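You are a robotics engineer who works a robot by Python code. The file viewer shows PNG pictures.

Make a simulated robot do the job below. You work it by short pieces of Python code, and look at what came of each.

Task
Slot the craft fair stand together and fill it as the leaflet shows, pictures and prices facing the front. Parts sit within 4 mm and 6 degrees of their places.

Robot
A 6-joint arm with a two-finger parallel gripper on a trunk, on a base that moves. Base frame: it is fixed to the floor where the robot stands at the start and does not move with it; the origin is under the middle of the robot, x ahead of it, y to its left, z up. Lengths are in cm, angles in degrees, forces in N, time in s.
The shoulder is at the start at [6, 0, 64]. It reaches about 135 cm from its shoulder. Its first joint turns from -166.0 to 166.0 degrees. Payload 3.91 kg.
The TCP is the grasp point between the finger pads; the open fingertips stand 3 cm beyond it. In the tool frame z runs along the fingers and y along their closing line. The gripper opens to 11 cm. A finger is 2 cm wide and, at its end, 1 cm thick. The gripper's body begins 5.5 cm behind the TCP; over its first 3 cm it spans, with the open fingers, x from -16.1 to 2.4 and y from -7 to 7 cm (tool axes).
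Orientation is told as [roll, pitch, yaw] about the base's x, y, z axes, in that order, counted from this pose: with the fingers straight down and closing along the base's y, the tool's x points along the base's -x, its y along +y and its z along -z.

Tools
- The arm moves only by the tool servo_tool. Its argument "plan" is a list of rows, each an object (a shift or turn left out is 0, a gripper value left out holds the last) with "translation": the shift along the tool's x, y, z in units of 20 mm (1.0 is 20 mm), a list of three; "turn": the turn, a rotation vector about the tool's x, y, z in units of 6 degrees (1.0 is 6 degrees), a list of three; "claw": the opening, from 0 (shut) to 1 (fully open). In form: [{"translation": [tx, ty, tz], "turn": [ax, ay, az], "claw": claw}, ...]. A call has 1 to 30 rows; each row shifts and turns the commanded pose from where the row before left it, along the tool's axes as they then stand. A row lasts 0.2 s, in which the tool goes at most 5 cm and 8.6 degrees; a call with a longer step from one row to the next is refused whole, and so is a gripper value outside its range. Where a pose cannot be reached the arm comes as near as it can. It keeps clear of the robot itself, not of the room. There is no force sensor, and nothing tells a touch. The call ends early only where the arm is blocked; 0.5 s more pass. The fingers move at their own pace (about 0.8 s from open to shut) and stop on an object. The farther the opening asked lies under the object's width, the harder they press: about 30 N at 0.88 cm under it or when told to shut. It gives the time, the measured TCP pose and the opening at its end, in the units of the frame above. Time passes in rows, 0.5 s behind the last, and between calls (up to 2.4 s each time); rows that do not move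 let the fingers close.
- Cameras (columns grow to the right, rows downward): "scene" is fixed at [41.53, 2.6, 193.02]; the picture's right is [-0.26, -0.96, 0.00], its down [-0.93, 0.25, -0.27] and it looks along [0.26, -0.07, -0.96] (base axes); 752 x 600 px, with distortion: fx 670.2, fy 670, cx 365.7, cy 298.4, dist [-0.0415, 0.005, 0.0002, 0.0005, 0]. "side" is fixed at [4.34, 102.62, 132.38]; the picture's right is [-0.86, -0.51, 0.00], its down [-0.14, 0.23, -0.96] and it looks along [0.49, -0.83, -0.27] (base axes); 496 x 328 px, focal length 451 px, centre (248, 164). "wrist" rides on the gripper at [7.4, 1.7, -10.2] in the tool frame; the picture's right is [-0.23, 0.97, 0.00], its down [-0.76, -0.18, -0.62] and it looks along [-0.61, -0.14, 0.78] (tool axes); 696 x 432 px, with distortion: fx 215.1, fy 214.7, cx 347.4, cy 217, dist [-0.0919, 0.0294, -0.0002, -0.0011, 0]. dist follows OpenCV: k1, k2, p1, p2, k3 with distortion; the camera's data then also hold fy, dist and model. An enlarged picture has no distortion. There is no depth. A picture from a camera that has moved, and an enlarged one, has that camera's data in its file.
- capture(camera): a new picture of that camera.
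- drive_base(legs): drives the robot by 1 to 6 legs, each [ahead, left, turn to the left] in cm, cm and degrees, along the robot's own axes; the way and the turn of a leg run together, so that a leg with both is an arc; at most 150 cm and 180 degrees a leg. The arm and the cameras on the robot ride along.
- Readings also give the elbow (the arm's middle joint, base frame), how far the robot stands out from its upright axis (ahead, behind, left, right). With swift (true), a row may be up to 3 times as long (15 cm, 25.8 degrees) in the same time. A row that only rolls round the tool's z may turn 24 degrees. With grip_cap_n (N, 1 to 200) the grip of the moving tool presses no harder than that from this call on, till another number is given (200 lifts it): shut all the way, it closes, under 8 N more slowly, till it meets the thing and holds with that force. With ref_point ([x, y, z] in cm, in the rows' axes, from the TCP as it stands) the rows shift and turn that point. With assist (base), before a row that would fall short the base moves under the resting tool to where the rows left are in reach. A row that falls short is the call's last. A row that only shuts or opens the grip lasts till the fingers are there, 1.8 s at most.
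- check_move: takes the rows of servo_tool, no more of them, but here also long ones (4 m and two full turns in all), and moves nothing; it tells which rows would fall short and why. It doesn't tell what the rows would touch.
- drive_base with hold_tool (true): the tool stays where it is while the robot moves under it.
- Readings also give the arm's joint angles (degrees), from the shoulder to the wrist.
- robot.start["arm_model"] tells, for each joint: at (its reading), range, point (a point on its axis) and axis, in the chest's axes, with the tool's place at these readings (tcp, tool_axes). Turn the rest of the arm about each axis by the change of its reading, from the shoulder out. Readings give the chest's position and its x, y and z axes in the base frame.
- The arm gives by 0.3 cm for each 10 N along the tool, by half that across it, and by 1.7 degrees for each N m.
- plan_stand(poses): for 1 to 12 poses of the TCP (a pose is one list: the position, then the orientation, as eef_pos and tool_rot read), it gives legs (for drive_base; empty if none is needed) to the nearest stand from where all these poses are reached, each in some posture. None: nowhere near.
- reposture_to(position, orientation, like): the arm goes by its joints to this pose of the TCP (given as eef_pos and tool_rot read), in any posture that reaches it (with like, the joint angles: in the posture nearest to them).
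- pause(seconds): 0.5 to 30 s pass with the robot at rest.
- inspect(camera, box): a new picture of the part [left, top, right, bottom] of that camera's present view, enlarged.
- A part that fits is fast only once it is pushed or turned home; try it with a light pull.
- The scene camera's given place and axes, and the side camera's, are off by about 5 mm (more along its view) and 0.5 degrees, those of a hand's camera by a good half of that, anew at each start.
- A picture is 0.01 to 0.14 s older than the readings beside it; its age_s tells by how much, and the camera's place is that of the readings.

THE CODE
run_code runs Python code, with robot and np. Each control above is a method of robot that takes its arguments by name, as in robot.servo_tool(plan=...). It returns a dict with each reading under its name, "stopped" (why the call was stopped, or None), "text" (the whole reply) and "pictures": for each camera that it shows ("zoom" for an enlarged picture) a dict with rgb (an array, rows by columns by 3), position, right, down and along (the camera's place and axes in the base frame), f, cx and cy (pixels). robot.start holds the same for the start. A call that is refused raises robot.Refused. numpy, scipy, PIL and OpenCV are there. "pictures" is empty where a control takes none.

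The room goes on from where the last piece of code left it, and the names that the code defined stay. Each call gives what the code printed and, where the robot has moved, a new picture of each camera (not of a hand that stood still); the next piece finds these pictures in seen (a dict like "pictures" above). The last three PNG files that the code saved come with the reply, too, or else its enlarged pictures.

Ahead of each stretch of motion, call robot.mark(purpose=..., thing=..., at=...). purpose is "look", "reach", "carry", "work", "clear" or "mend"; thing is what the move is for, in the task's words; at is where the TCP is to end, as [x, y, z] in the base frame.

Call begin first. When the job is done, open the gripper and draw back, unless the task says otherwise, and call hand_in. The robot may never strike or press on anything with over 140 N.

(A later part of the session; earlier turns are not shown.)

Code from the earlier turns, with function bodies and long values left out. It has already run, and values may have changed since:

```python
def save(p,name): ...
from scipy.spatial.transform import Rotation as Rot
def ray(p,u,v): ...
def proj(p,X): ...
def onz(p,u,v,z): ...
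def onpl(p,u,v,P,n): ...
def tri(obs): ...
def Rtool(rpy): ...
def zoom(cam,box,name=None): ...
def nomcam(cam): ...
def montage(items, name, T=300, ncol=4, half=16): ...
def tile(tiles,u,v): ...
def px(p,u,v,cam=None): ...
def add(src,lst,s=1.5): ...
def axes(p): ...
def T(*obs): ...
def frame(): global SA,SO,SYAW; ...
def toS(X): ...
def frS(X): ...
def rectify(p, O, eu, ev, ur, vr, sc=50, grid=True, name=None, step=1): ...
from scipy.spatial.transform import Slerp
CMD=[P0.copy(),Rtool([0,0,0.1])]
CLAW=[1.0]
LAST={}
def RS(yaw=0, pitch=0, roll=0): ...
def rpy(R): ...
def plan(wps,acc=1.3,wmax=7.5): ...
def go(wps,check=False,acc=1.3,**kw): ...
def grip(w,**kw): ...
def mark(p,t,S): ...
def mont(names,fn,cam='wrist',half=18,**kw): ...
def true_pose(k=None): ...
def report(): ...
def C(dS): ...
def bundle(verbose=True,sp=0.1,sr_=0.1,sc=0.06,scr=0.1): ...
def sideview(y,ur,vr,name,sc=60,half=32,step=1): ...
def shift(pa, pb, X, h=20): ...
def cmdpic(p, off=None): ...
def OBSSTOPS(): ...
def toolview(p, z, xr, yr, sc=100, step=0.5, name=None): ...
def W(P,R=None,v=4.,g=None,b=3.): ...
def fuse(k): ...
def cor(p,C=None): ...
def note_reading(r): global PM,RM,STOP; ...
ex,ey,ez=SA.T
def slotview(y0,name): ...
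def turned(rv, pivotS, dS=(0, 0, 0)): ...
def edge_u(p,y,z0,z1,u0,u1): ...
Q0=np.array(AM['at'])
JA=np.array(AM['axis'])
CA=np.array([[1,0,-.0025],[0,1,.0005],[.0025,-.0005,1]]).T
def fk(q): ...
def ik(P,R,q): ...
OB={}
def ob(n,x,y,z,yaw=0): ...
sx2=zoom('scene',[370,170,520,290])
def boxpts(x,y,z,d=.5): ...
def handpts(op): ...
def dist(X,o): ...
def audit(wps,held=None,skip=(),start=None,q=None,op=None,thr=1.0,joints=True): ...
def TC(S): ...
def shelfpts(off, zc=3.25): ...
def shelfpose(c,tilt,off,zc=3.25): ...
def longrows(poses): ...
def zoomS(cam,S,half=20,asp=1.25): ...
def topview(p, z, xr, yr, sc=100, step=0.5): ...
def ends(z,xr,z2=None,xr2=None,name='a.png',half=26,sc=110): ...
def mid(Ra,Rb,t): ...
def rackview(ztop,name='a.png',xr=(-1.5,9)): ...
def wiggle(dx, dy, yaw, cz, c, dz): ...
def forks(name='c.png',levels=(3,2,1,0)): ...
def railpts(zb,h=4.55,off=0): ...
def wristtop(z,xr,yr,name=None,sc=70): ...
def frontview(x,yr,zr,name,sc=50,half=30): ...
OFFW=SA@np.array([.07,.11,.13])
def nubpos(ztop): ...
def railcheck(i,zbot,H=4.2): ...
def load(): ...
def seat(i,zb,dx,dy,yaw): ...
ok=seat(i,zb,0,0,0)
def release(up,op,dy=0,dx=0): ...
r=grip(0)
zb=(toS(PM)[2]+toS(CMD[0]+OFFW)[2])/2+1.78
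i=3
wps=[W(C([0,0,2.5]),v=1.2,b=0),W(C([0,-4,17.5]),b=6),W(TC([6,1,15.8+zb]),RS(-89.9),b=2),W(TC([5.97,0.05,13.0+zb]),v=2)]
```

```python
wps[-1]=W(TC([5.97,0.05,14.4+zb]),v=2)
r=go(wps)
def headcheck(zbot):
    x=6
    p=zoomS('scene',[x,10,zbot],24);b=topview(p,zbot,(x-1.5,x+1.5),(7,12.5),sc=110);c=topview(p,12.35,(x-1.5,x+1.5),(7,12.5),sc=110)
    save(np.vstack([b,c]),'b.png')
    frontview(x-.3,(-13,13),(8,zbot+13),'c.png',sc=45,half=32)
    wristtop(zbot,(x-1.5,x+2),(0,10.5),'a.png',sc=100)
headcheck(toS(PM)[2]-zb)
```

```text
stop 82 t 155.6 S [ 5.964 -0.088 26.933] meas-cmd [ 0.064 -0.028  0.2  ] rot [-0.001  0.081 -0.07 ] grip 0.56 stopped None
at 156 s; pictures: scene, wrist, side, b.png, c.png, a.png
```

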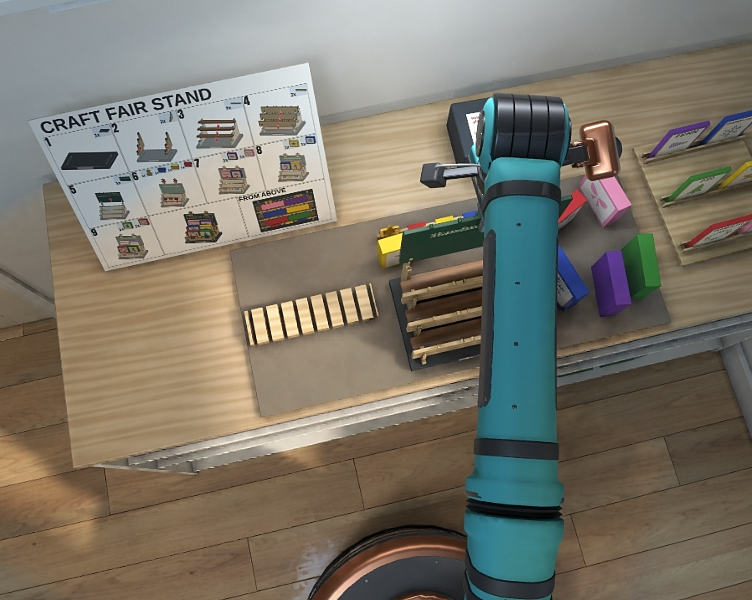

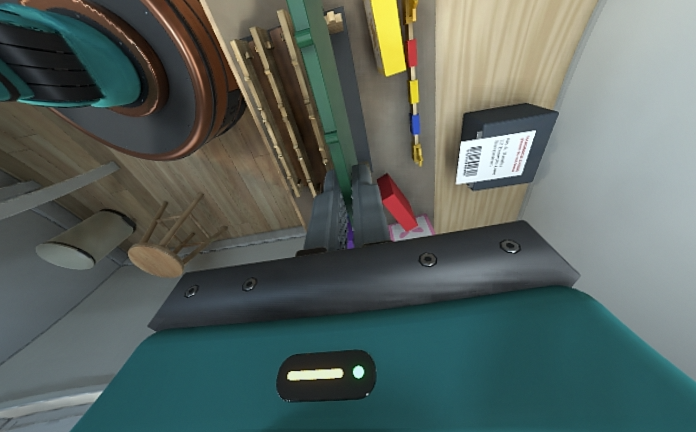

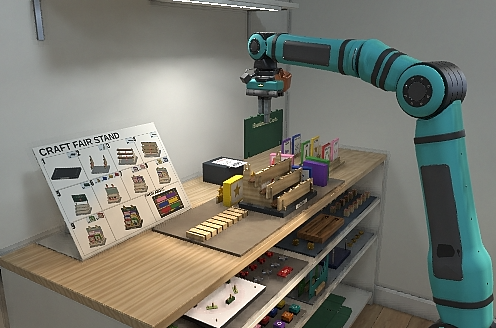

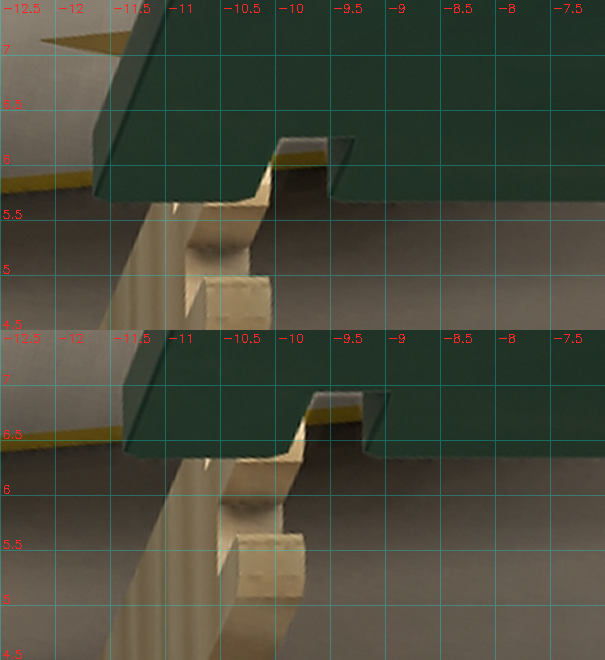

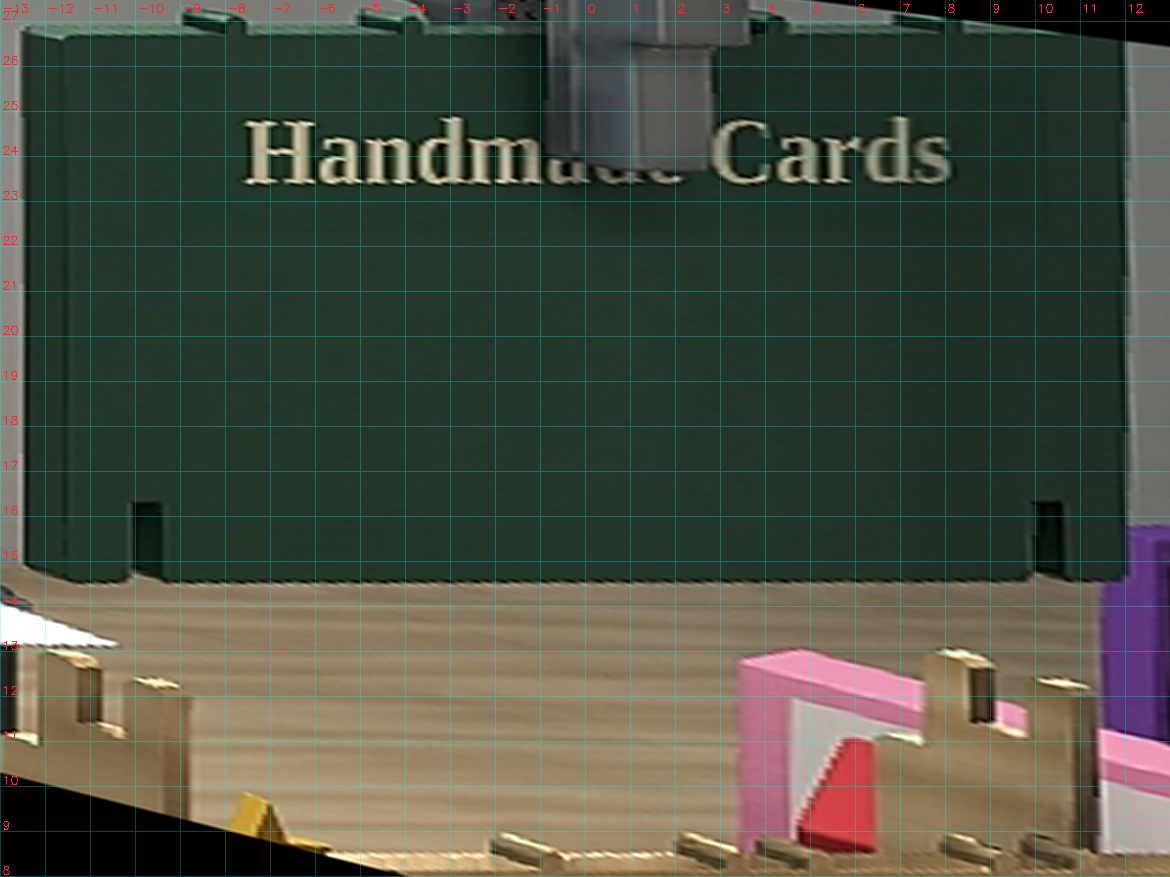

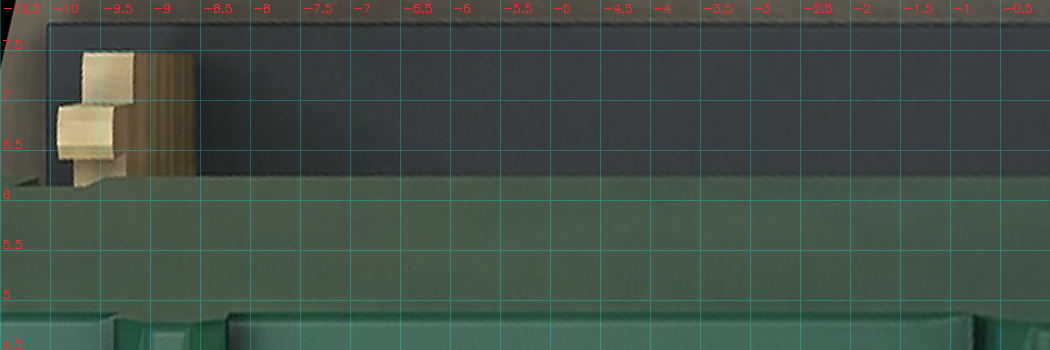

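```python
r=go([W(C([.02,.12,-1]),v=.8,b=0),W(C([.02,.12,-3.1]),v=.5)])
headcheck(11.45)
```

```text
stop 83 t 157.2 S [ 5.899  0.04  23.743] meas-cmd [-0.021 -0.02   0.109] rot [ 0.008  0.106 -0.044] grip 0.56 stopped None
at 157 s; pictures: scene, wrist, side, b.png, c.png, a.png
```

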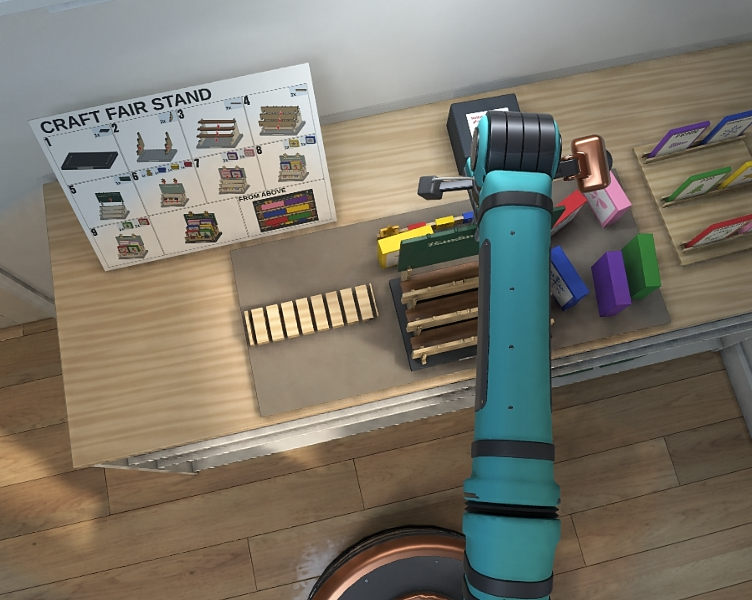

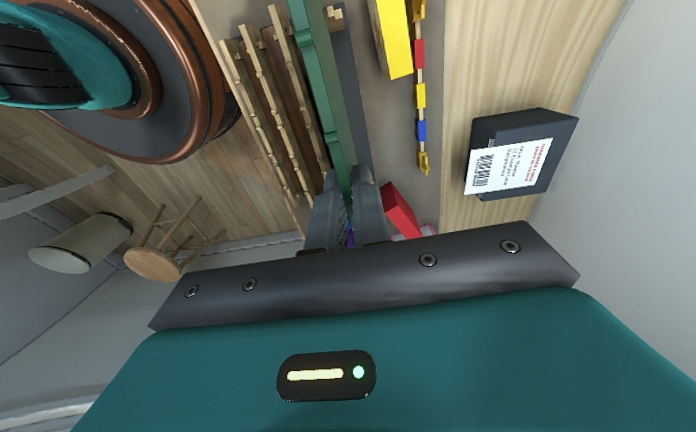

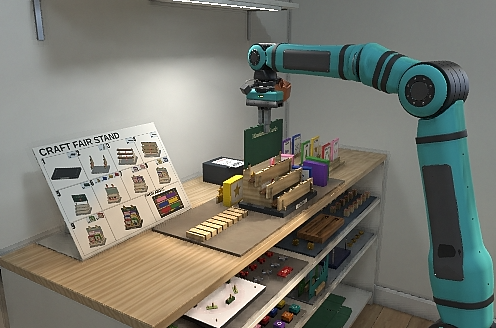

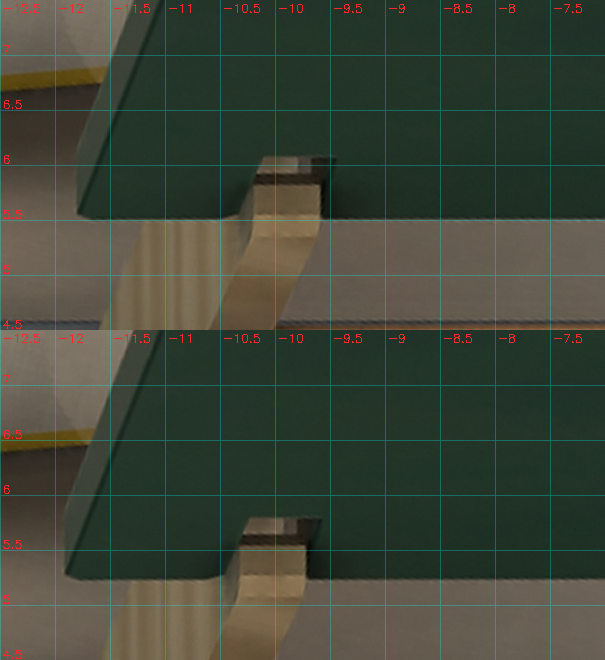

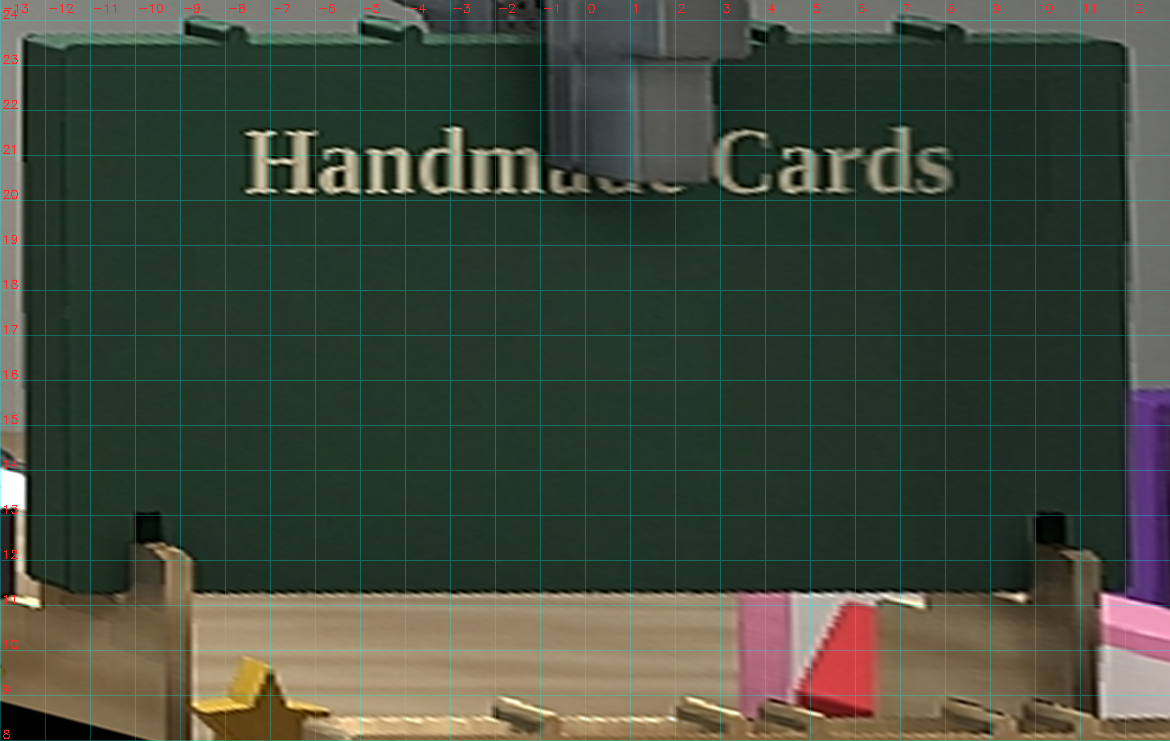

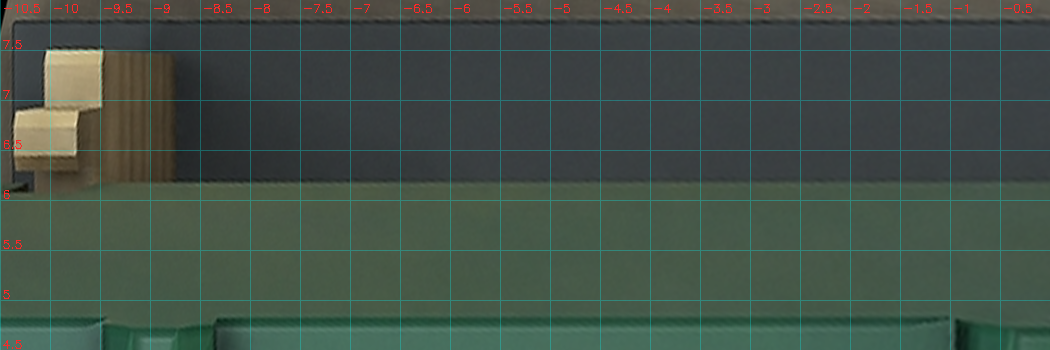

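```python
def seat(i,zb,dx,dy,yaw,zcheck=1.5):
    z0=toS(CMD[0]+OFFW)[2]-zb
    P,R=turned([0,0,yaw],toS(CMD[0]),[dx,dy,-.2])
    go([W(P,R,v=.3,b=0),W(P+(zcheck+3*i-z0+.2)*ez,R,v=.45)])
    d,e=load();print('load',d,e)
    if d>.22 or abs(e[0])>.45: return False
    mark('work','rail' if i<3 else 'header',[-6+4*i,0,.3+3*i+zb])
    go([W(C([0,0,-.2-zcheck]),v=.4)]);print('load',*load());return True
ok=seat(3,zb,.11,.02,.05,zcheck=1.1)
headcheck(9.25 if ok else toS(PM)[2]-zb)
```

```text
stop 84 t 158.4 S [ 6.043  0.188 22.544] meas-cmd [0.013 0.108 0.11 ] rot [ 0.023  0.225 -0.176] grip 0.56 stopped None
load -0.019703286770436534 [ 0.023  0.225 -0.176]
stop 85 t 159.6 S [ 6.055  0.122 21.682] meas-cmd [0.025 0.042 0.549] rot [ 0.065 -0.    -0.183] grip 0.56 stopped None
load 0.4191397584465619 [ 0.065 -0.    -0.183]
at 160 s; pictures: scene, wrist, side, b.png, c.png, a.png
```

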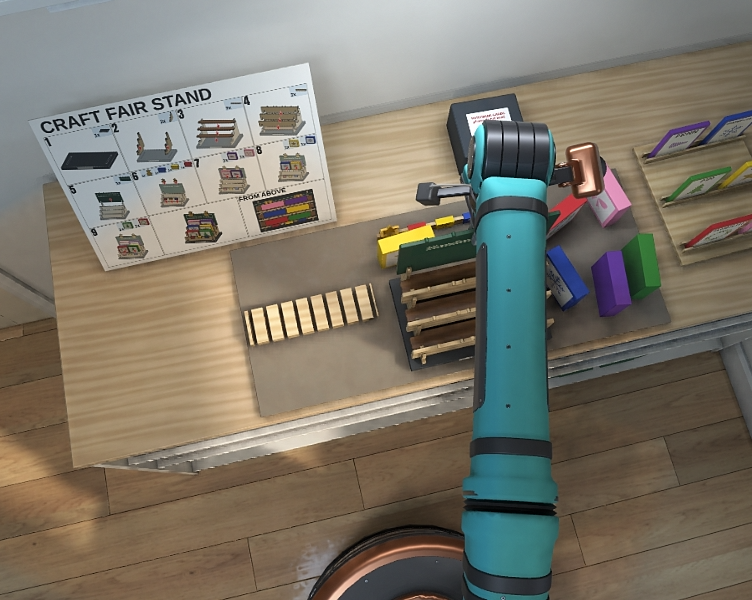

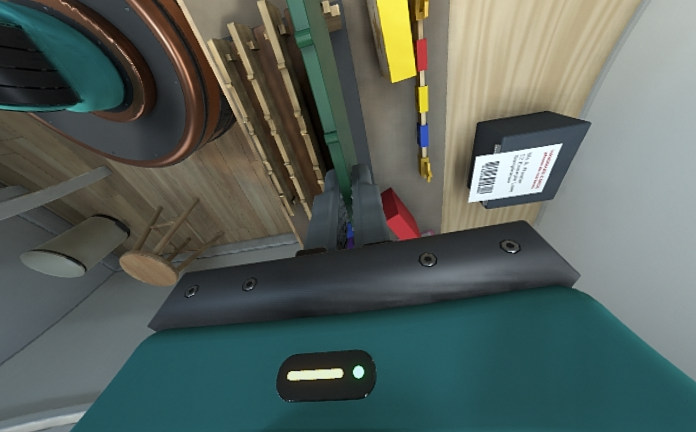

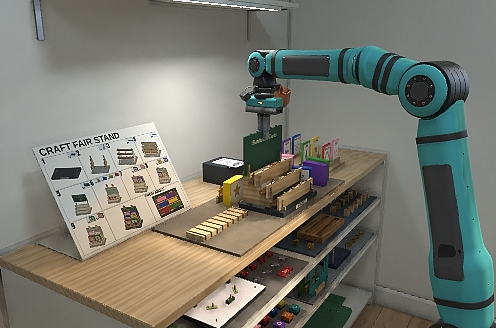

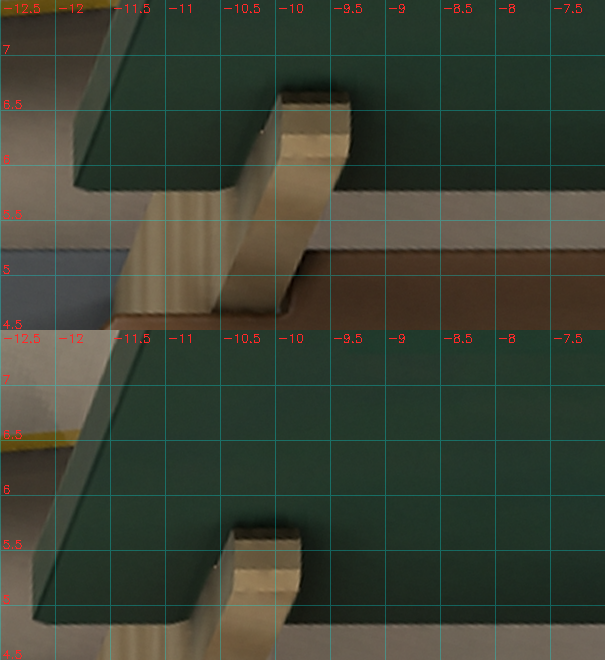

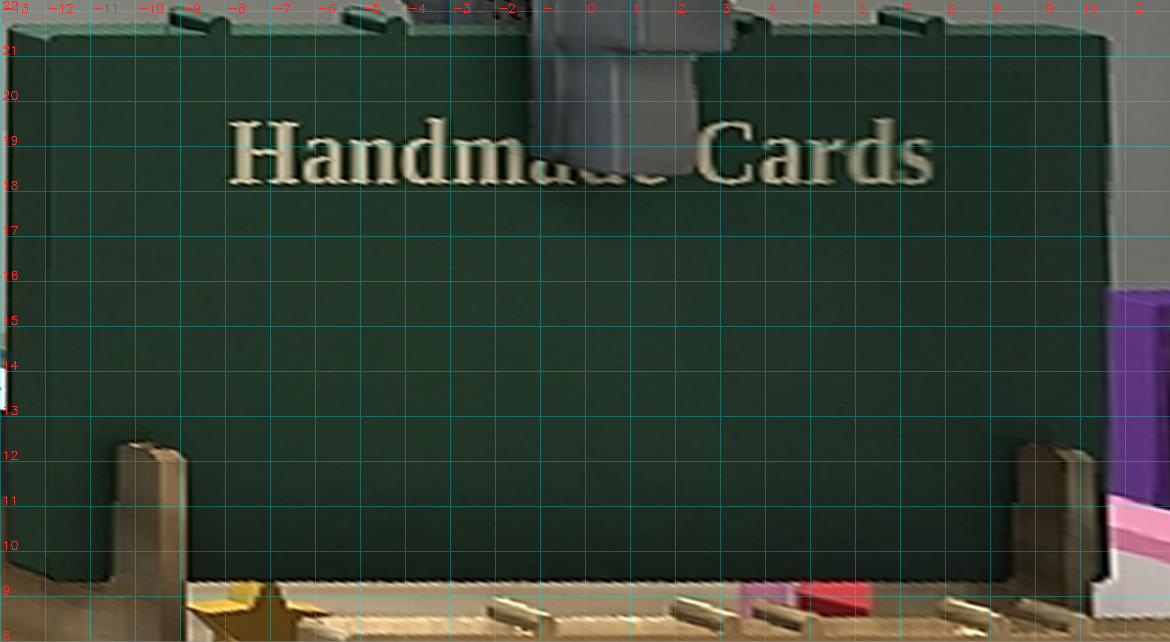

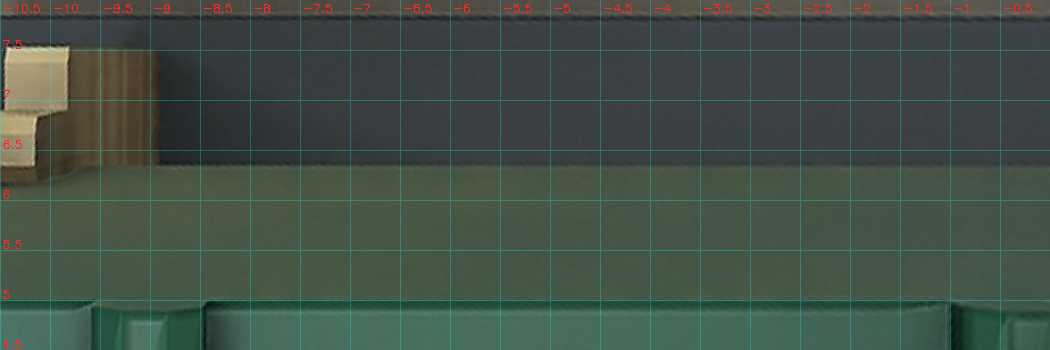

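```python
wc1=zoom('wrist',[370,0,470,110],'a.png');wc2=zoom('wrist',[370,85,470,195],'b.png')
q=np.array(LAST['joint angles']);p_,r_,pt=fk(q);dP=PM-p_
Wc=pt[5]+dP;d=(pt[3]-pt[5]);print(toS(Wc),toS(pt[3]+dP),toS(pt[4]+dP))
ax=(pt[4]-pt[5]);ax/=np.linalg.norm(ax);print(ax)
df=zoom('side',[235,25,415,145]);up=np.cross(ax,np.cross(ez,ax));up/=np.linalg.norm(up)
a=rectify(df,Wc,ax,up,(-8,35),(-22,8),sc=26,step=2)
sf=zoom('scene',[400,100,630,400]);b=rectify(sf,Wc,ax,np.cross(up,ax),(-8,35),(-8,8),sc=26,step=2)
save(np.vstack([a,b]),'c.png')
```

```text
[ 5.984  0.111 42.183] [-46.484  15.995  38.92 ] [-29.615  10.894  43.11 ]
[-0.946  0.322  0.025]
at 160 s; pictures: a.png, b.png, c.png
```

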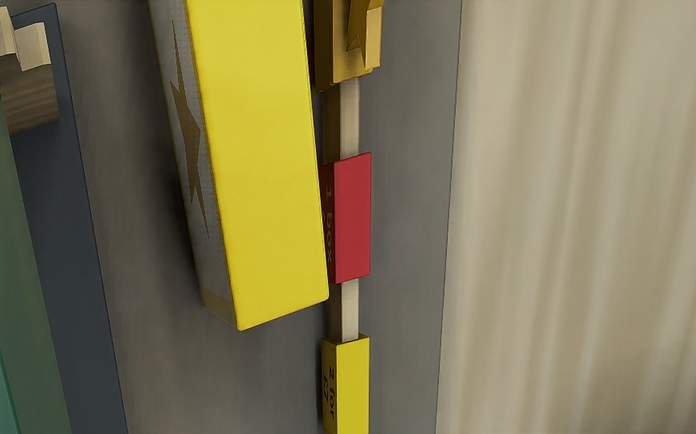

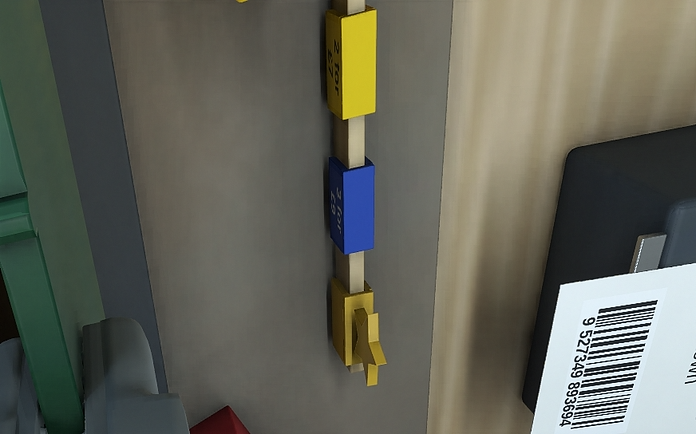

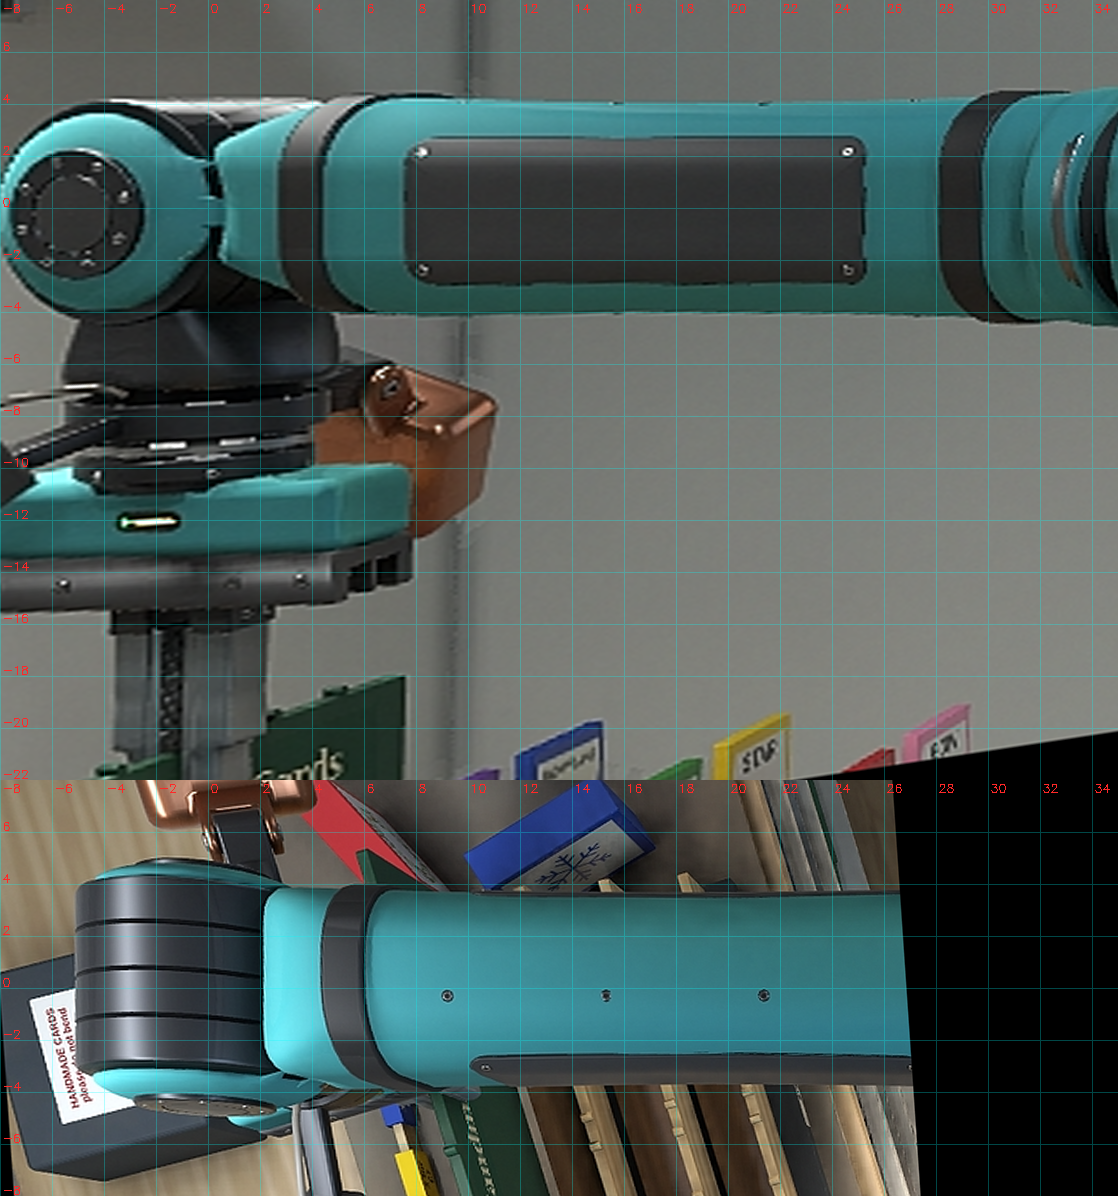

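```python
pairs={'yel BL':((327,247),(wc2,377,10)),'yel FL':((332,275),(wc2,339,15)),'yel BR':((414,229),(wc2,375,113)),'yel FR':((420,256),(wc2,343,120)),
'blu BL':((464,218),(wc2,375,164)),'blu FL':((469,246),(wc2,344,169)),'blu BR':((551,199),(wc2,374,248)),'blu FR':((558,227),(wc2,345,254)),'blu FRb':((551,251),(wc2,331,239)),
'red BL':((188,277),(wc1,372,152)),'red BR':((276,259),(wc1,370,274)),'star FL':((606,216),(wc2,346,296)),'star FR':((696,196),(wc2,346,366)),'star FLb':((599,241),(wc2,332,281))}
for n,(a,b) in pairs.items():
    X,e=T((sx2,*a),b);print(n,toS(X),e)
def forearm_low(tcpS,R,x=6,q=None):
    q=ik(frS(tcpS),R,LAST['joint angles'] if q is None else q);p_,r_,pt=fk(q)
    Wc=toS(frS(tcpS)-R[:,2]*20.5);ax=(pt[4]-pt[5])@SA;ax/=np.linalg.norm(ax)
    t=(x-Wc[0])/ax[0];c=Wc+ax*t;sl=np.degrees(np.arcsin(ax[2]))
    return c,c[2]-4.15/np.cos(np.radians(sl)),sl,q.round(0)
for S in([15.2,0,3],[15.2,0,3.5],[15.2,-5.6,3.5],[12.4,8.4,7],[11.6,-18.4,7]): print(S,forearm_low(S,RS(-90)))
```

```text
yel BL [16.922  1.672  0.322] [0.03, 0.03]
yel FL [15.256  2.088  1.941] [0.04, 0.04]
yel BR [16.611 -1.311  1.162] [0.04, 0.04]
yel FR [15.369 -1.13   1.724] [0.05, 0.05]
blu BL [16.764 -3.209  0.75 ] [0.02, 0.02]
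blu FL [15.544 -3.     1.158] [0.01, 0.01]
blu BR [16.732 -6.363  0.859] [0.01, 0.01]
blu FR [15.563 -6.252  1.09 ] [0.01, 0.01]
blu FRb [15.527 -6.361 -0.99 ] [0.05, 0.05]
red BL [16.987  6.727  0.125] [0.02, 0.02]
red BR [16.968  3.522  0.101] [0.02, 0.02]
star FL [15.574 -8.001  1.123] [0.01, 0.01]
star FR [ 15.628 -11.344   0.933] [0.03, 0.03]
star FLb [15.457 -8.086 -0.779] [0.07, 0.07]
[15.2, 0, 3] (array([ 6.   ,  2.474, 26.521]), np.float64(22.167524985725006), np.float64(17.59491133770474), array([17., 20.,  0., 88.,  0., 72., 75.]))
[15.2, 0, 3.5] (array([ 6.   ,  2.474, 26.932]), np.float64(22.590310906809776), np.float64(17.10869381617531), array([17., 19.,  0., 88.,  0., 73., 75.]))
[15.2, -5.6, 3.5] (array([ 6.   , -2.44 , 26.859]), np.float64(22.533080578128295), np.float64(16.375979463356177), array([21., 21.,  0., 85.,  0., 74., 71.]))
[12.4, 8.4, 7] (array([ 6.   ,  9.445, 29.287]), np.float64(24.98225543904895), np.float64(15.406140301429147), array([11., 14.,  0., 91.,  0., 75., 81.]))
[11.6, -18.4, 7] (array([  6.   , -15.378,  28.861]), np.float64(24.61697159605943), np.float64(12.070760370240308), array([30., 22.,  0., 80.,  0., 78., 62.]))
at 160 s; pictures: none, as the robot has not moved
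```

```python
dc=zoom('side',[210,160,270,200])
for n,a in {'blu FL':((sx2,469,246),(wc2,344,169),(dc,285,198)),'blu FR':((sx2,558,227),(wc2,345,254),(dc,325,180)),'blu FLb':((sx2,464,270),(dc,285,245)),'blu FRb':((sx2,551,251),(wc2,331,239),(dc,324,226)),
 'st FL':((sx2,606,216),(wc2,346,296),(dc,343,170)),'st FR':((sx2,696,196),(wc2,346,366),(dc,385,151)),'st FLb':((sx2,599,241),(wc2,332,281),(dc,343,213)),'st tip':((sx2,665,162),(dc,356,89))}.items():
    X,e=T(*a);print(n,toS(X),e)
a=topview(wc1,1.1,(13,18.5),(0,13),sc=80);b=topview(wc2,1.1,(13,18.5),(-13,3),sc=65)
save(np.vstack([a,b]),'a.png')
lf=zoom('scene',[140,158,200,185],'b.png')
```

```text
blu FL [15.634 -3.132  0.76 ] [0.07, 0.02, 0.08]
blu FR [15.666 -6.415  0.666] [0.07, 0.03, 0.07]
blu FLb [15.61  -3.206 -1.382] [0.01, 0.01]
blu FRb [15.68  -6.518 -1.474] [0.06, 0.07, 0.02]
st FL [15.739 -8.183  0.628] [0.04, 0.07, 0.03]
st FR [ 15.693 -11.489   0.636] [0.08, 0.02, 0.06]
st FLb [15.686 -8.277 -1.374] [0.09, 0.13, 0.11]
st tip [16.036 -9.711  3.877] [0.02, 0.02]
at 160 s; pictures: a.png, b.png
```

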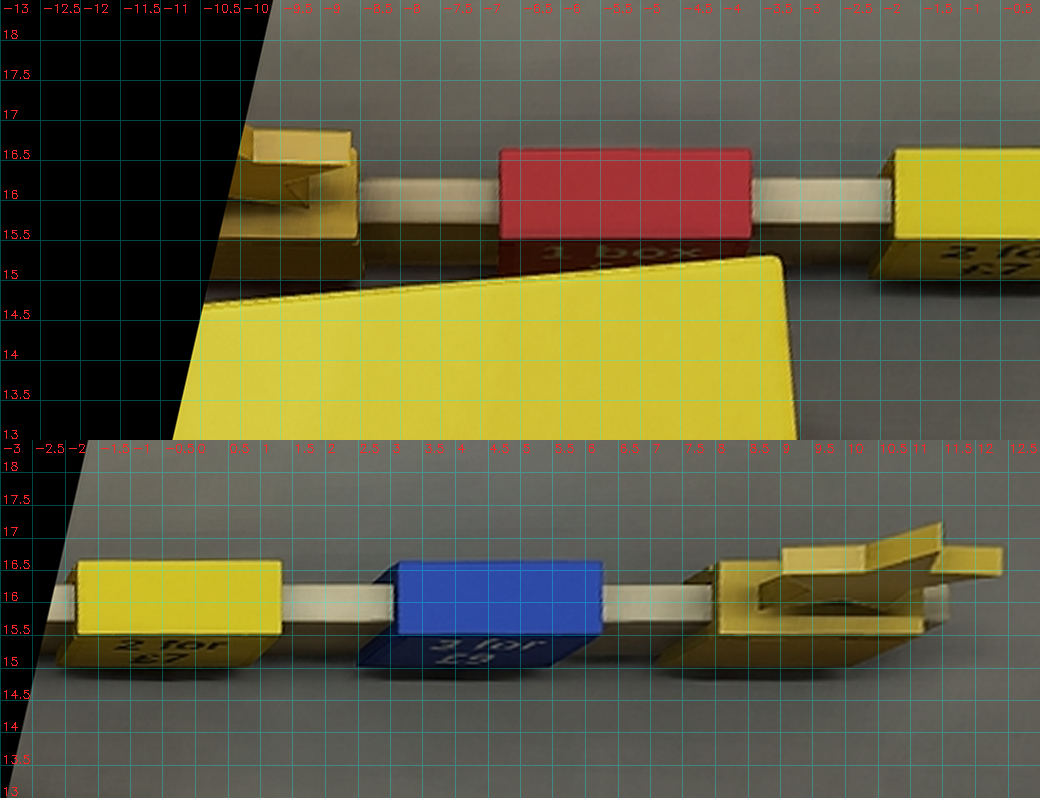

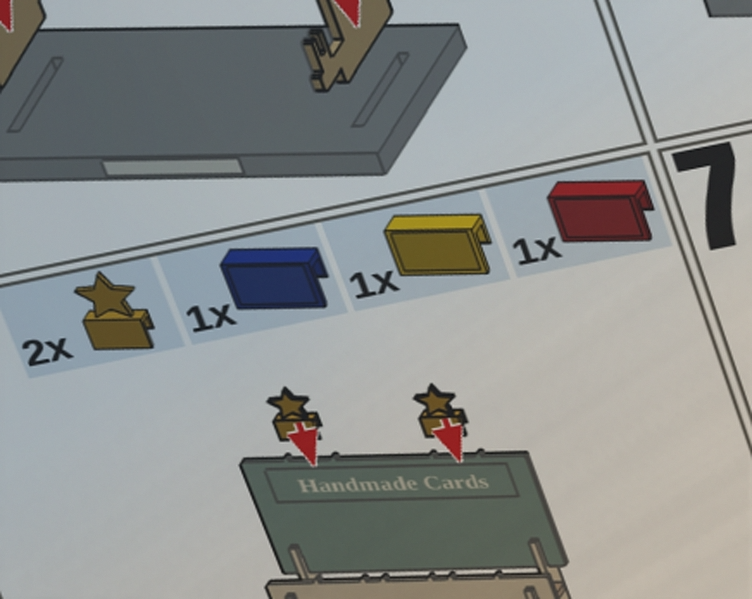

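```python
ob('header',(5.7,6.35),(-11.8,11.8),(9.25,21.45))
for k,y in enumerate((-7.95,-4.05,4.05,7.95)): ob('hnub%d'%k,(5.7,6.35),(y-.25,y+.25),(21.4,21.82))
del OB['clipbar'];ob('bar',(15.9,16.5),(-12,12.4),(-1.78,.45))
CY={'starR':-9.85,'cblue':-4.8,'cyel':.2,'cred':5.2,'starL':10.2}
for n,y in CY.items():
    ob(n,(15.62,16.78),(y-1.6,y+1.6),(-1.42,.68))
    if n[0]=='s': ob(n+'p',(16,16.4),(y-1.7,y+1.7),(.68,3.9))
FA=np.vstack([boxpts((0,32),(-2.6,2.6),(-4.3,4.3),.5),boxpts((0,32),(-3.7,3.7),(-3.2,3.2),.5)]+[np.array([[4.2*np.cos(a),y,4.2*np.sin(a)] for a in np.arange(0,6.28,.15) for y in np.arange(-4.7,4.8,.6)])])
def forearm(P,R,q):
    pt=fk(q)[2];ax=pt[4]-pt[5];ax-=0;Wc=P-R[:,2]*20.5
    R_=np.eye(3)
    for j in (0,1,3,4): R_=R_@Rot.from_rotvec(JA[j]/np.linalg.norm(JA[j])*np.radians(q[j]-Q0[j])).as_matrix()
    a=-CA@R_@JA[4];b=CA@R_@JA[5];a/=np.linalg.norm(a);b-=a*(a@b);b/=np.linalg.norm(b)
    return Wc+FA@np.stack([a,b,np.cross(a,b)])
def audit(wps,held=None,skip=(),start=None,q=None,op=None,thr=1.0,joints=True):
    sv=[CMD[0],CMD[1],CLAW[0]]
    if start is not None: CMD[0],CMD[1]=start
    if op is not None: CLAW[0]=op/11
    rows,Pk,Rk,Gk=plan(wps);CMD[0],CMD[1],CLAW[0]=sv
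    sl=Slerp(np.arange(len(Pk)),Rot.from_matrix(Rk));best={};q=np.array(LAST['joint angles'] if q is None else q);qs=[]
    for t in np.arange(0,len(Pk)-.99,1/3):
        t=min(t,len(Pk)-1);P=np.array([np.interp(t,np.arange(len(Pk)),Pk[:,k]) for k in range(3)])+OFFW;R=sl(t).as_matrix();g=np.interp(t,np.arange(len(Pk)),Gk)*11
        parts=handpts(max(g,held[1]) if held else g)
        if held: parts['held']=held[0]
        parts={k:toS(P+v@R.T) for k,v in parts.items()}
        q=ik(P,R,q);parts['forearm']=toS(forearm(P,R,q))
        if abs(t-round(t))<.01: qs.append(q)
        for k,X in parts.items():
            lo,hi=X.min(0),X.max(0)
            for n,o in OB.items():
                if n in skip or (k,n) in skip: continue
                rr=np.array([np.hypot(*o[1][:2])]*2+[o[1][2]]) if o[2] else o[1]
                if ((lo-o[0]-rr>thr)|(o[0]-rr-hi>thr)).any(): continue
                d=dist(X,o)
                if d<thr and d<best.get((k,n),(9,))[0]: best[(k,n)]=(round(float(d),2),round(float(t),1))
    print(len(rows),'rows; near:',[(a+'/'+b,*v) for (a,b),v in sorted(best.items(),key=lambda a:a[1][0])[:12]])
    if joints:
        qs=np.array(qs);print('  q end',qs[-1].round(0),'min',qs.min(0).round(0),'max',qs.max(0).round(0),'maxstep',np.abs(np.diff(qs,axis=0)).max(0).round(0))
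    return (Pk[-1],Rk[-1]),q
def tip(S,R): return TC(S)-R[:,2]*3   # command that puts the fingertips' midpoint at S
Rc=RS(-89.85,4)
for n in('cblue','cyel','cred'):
    print(n);audit([W(tip([16.2,CY[n],-.15],Rc),Rc,v=1)],start=(tip([16.3,CY[n],1.5],Rc),Rc),op=1.6,thr=1.5,joints=False,skip=(n,'bar'))
for n in('starR','starL'):
    print(n);audit([W(tip([16.2,CY[n],1.1],RS(-90,2)),RS(-90,2),v=1)],start=(tip([16.3,CY[n],4.5],RS(-90,2)),RS(-90,2)),op=1.2,thr=1.5,joints=False,skip=(n,n+'p','bar'))
```

```text
cblue
2 rows; near: [('forearm/hnub1', 0.25, 2.0), ('forearm/header', 0.61, 2.0)]
cyel
2 rows; near: [('forearm/hnub2', 0.58, 2.0), ('forearm/header', 0.73, 2.0)]
cred
2 rows; near: [('f-/yellow', 0.02, 2.0), ('forearm/hnub3', 0.58, 2.0), ('forearm/hnub2', 0.6, 2.0), ('forearm/header', 0.82, 2.0)]
starR
4 rows; near: [('forearm/hnub0', 1.03, 4.0), ('forearm/hnub1', 1.32, 4.0), ('forearm/header', 1.33, 4.0)]
starL
4 rows; near: [('f-/yellow', 0.54, 4.0)]
at 160 s; pictures: none, as the robot has not moved
```

```python
mark('clear','header',[6,0,26])
release(.42,1.75,dy=-.06,dx=-.05)
Rc=RS(-89.85,5)
mark('reach','blue price clip',[16.5,-4.8,3])
wps=[W(C([0,0,2.5]),v=2,b=0),W(TC([6.3,0,27]),b=1.5),W(TC([17,-4.8,24]),Rc,b=5),W(tip([16.35,-4.8,2],Rc),v=3.5)]
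audit(wps)
```

```text
stop 86 t 160.3 S [ 5.987  0.236 21.619] meas-cmd [0.007 0.216 0.066] rot [ 0.138  0.075 -0.148] grip 1.77 stopped None
13 rows; near: [('f-/header', 0.5, 1.7), ('f+/header', 0.57, 0.0)]
  q end [20. 24.  0. 80. -1. 81. 72.] min [19.  9.  0. 62. -1. 81. 72.] max [20. 24.  0. 82.  0. 99. 73.] maxstep [0. 4. 0. 5. 0. 4. 0.]
at 160 s; pictures: scene, wrist, side
```

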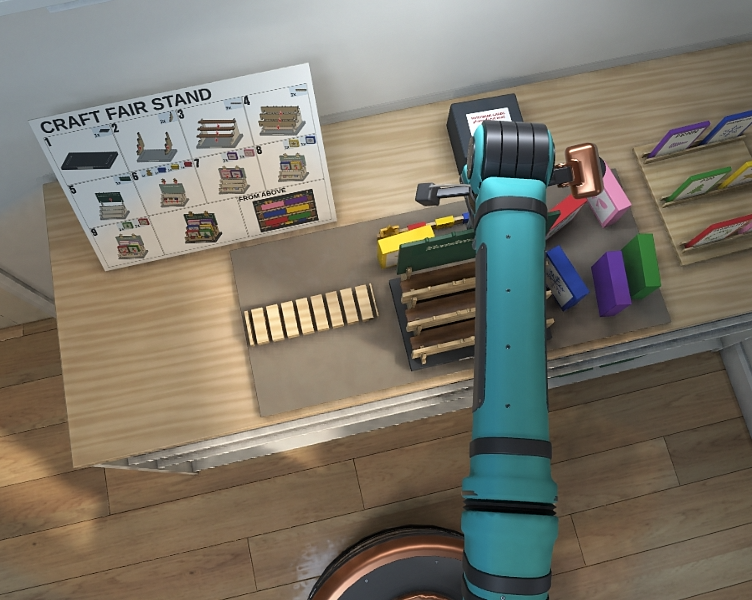

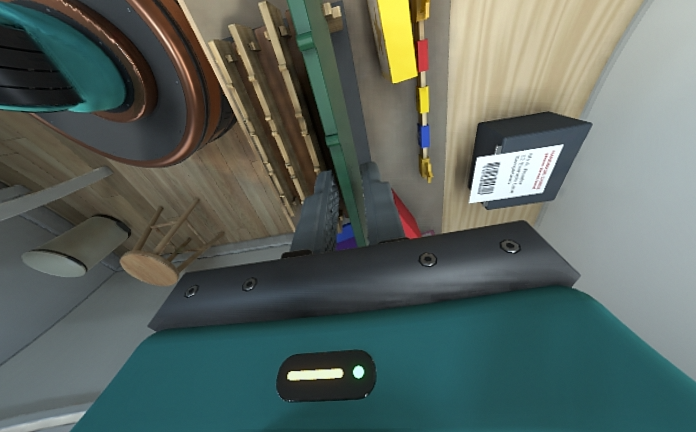

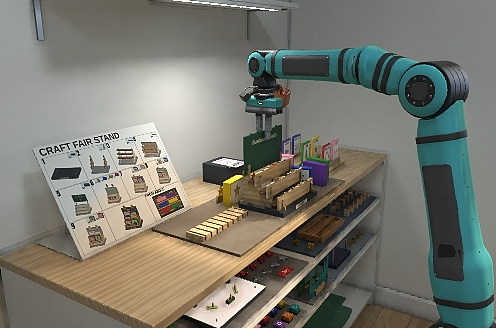

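```python
sc0=zoom('scene',[215,150,680,420])
Xa,e=T((sc0,429,118),(dc,218,60));Xb,e2=T((sc0,497,107),(dc,311,23));print(toS(Xa),e,toS(Xb),e2)
a,b=toS(Xa),toS(Xb);ob('label',(min(a[0],b[0]),33),(b[1],a[1]),(4,max(a[2],b[2])+.3))
audit(wps,thr=1.5,joints=False)
audit([W(tip([16.2,-4.8,0],Rc),Rc,v=1)],start=(wps[-1]['P'],Rc),thr=2,joints=False,skip=('cblue','bar'))
r=go(wps)
def clipview(name='a.png',zc=.68,yr=(-1.8,1.8),xr=(-2.5,3.2)):
    p=zoom('wrist',[295,110,395,215]);c=toS(PM+RM[:,2]*3)
    a=topview(p,zc,(round(c[0]*2)/2-1.5,round(c[0]*2)/2+1.5),(round(c[1]*2)/2-3,round(c[1]*2)/2+3.5),sc=130)
    save(a,name);print('tip',c);return p
p=clipview();save(p,'b.png')
frontview(6.3,(-13,13),(18,30),'c.png',sc=45,half=28)
```

```text
[21.867 -7.415  4.882] [0.06, 0.06] [ 21.595 -14.862   4.853] [0.04, 0.04]
13 rows; near: [('f-/header', 0.5, 1.7), ('f+/header', 0.57, 0.0), ('f+/cblue', 1.32, 13.0), ('f-/cblue', 1.4, 13.0)]
3 rows; near: [('forearm/hnub1', 0.44, 3.0), ('forearm/header', 0.81, 3.0), ('body/printer', 1.52, 3.0), ('f+/mat', 1.61, 3.0), ('f-/mat', 1.86, 3.0)]
stop 87 t 163.4 S [16.546 -5.025  4.654] meas-cmd [ 0.005 -0.115 -0.205] rot [-0.258  0.042 -0.159] grip 1.77 stopped None
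tip [16.282 -5.038  1.665]
at 163 s; pictures: scene, wrist, side, a.png, b.png, c.png
```

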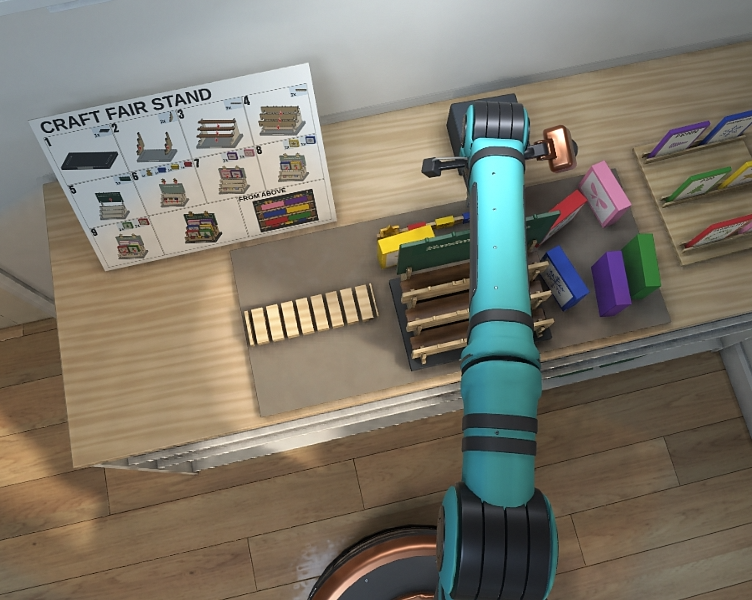

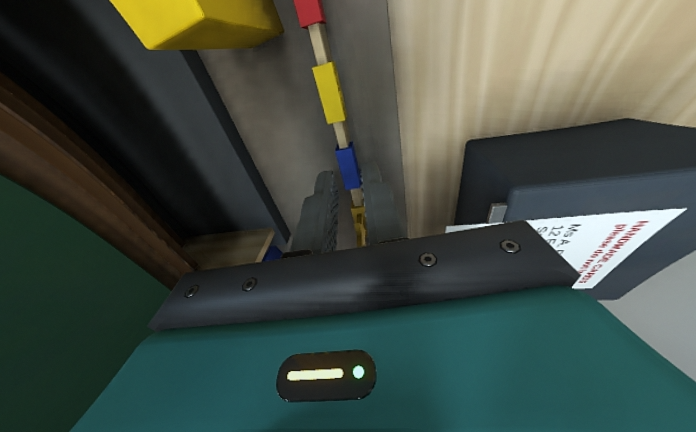

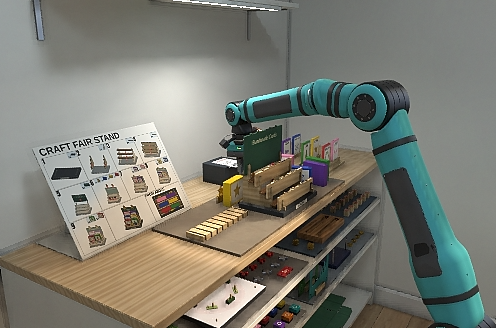

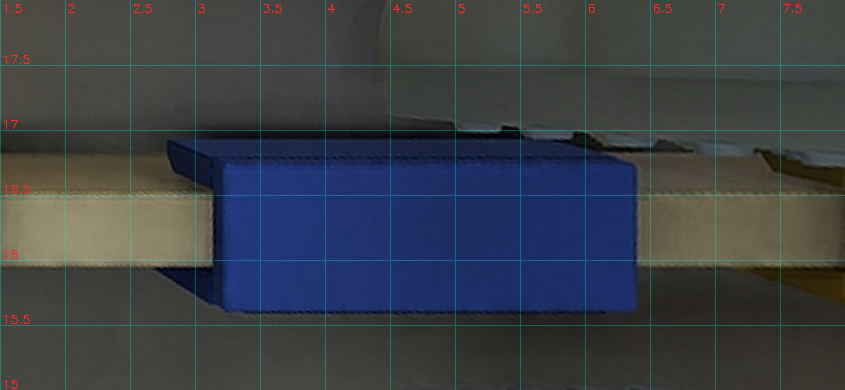

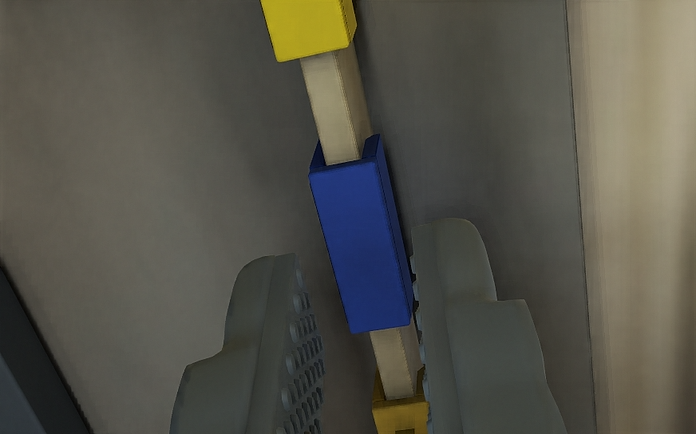

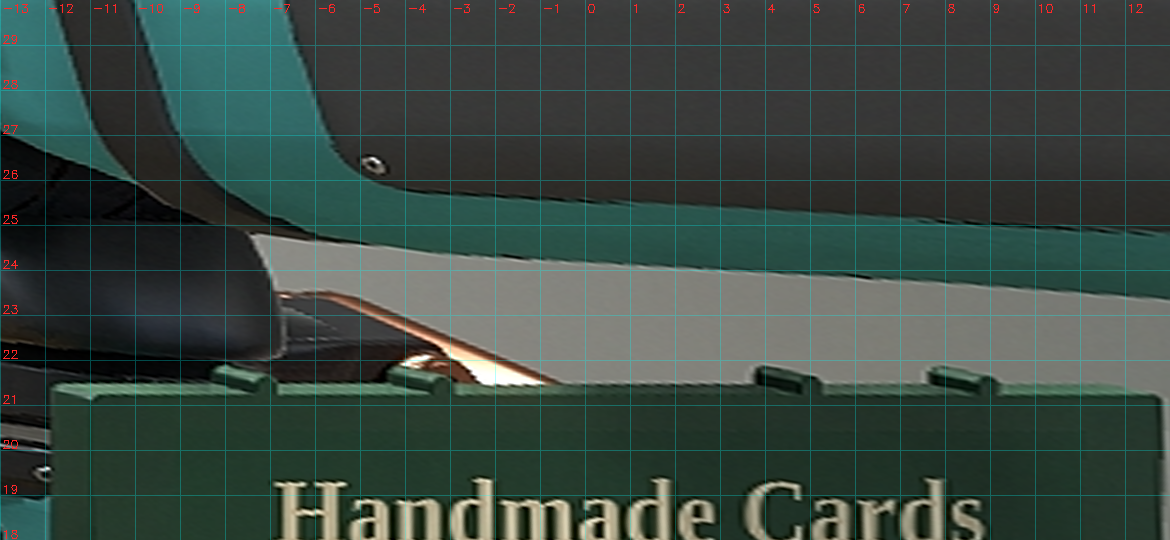

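```python
r=go([W(C([-.08,.1,-1.85]),v=.7)])
p=clipview();save(p,'b.png')
frontview(6.3,(-13,13),(18,28),'c.png',sc=45,half=28)
```

```text
stop 88 t 164.6 S [16.424 -4.872  3.008] meas-cmd [-0.037 -0.062 -0.001] rot [-0.24   0.058 -0.164] grip 1.77 stopped None
tip [16.16  -4.884  0.019]
at 165 s; pictures: scene, wrist, side, a.png, b.png, c.png
```

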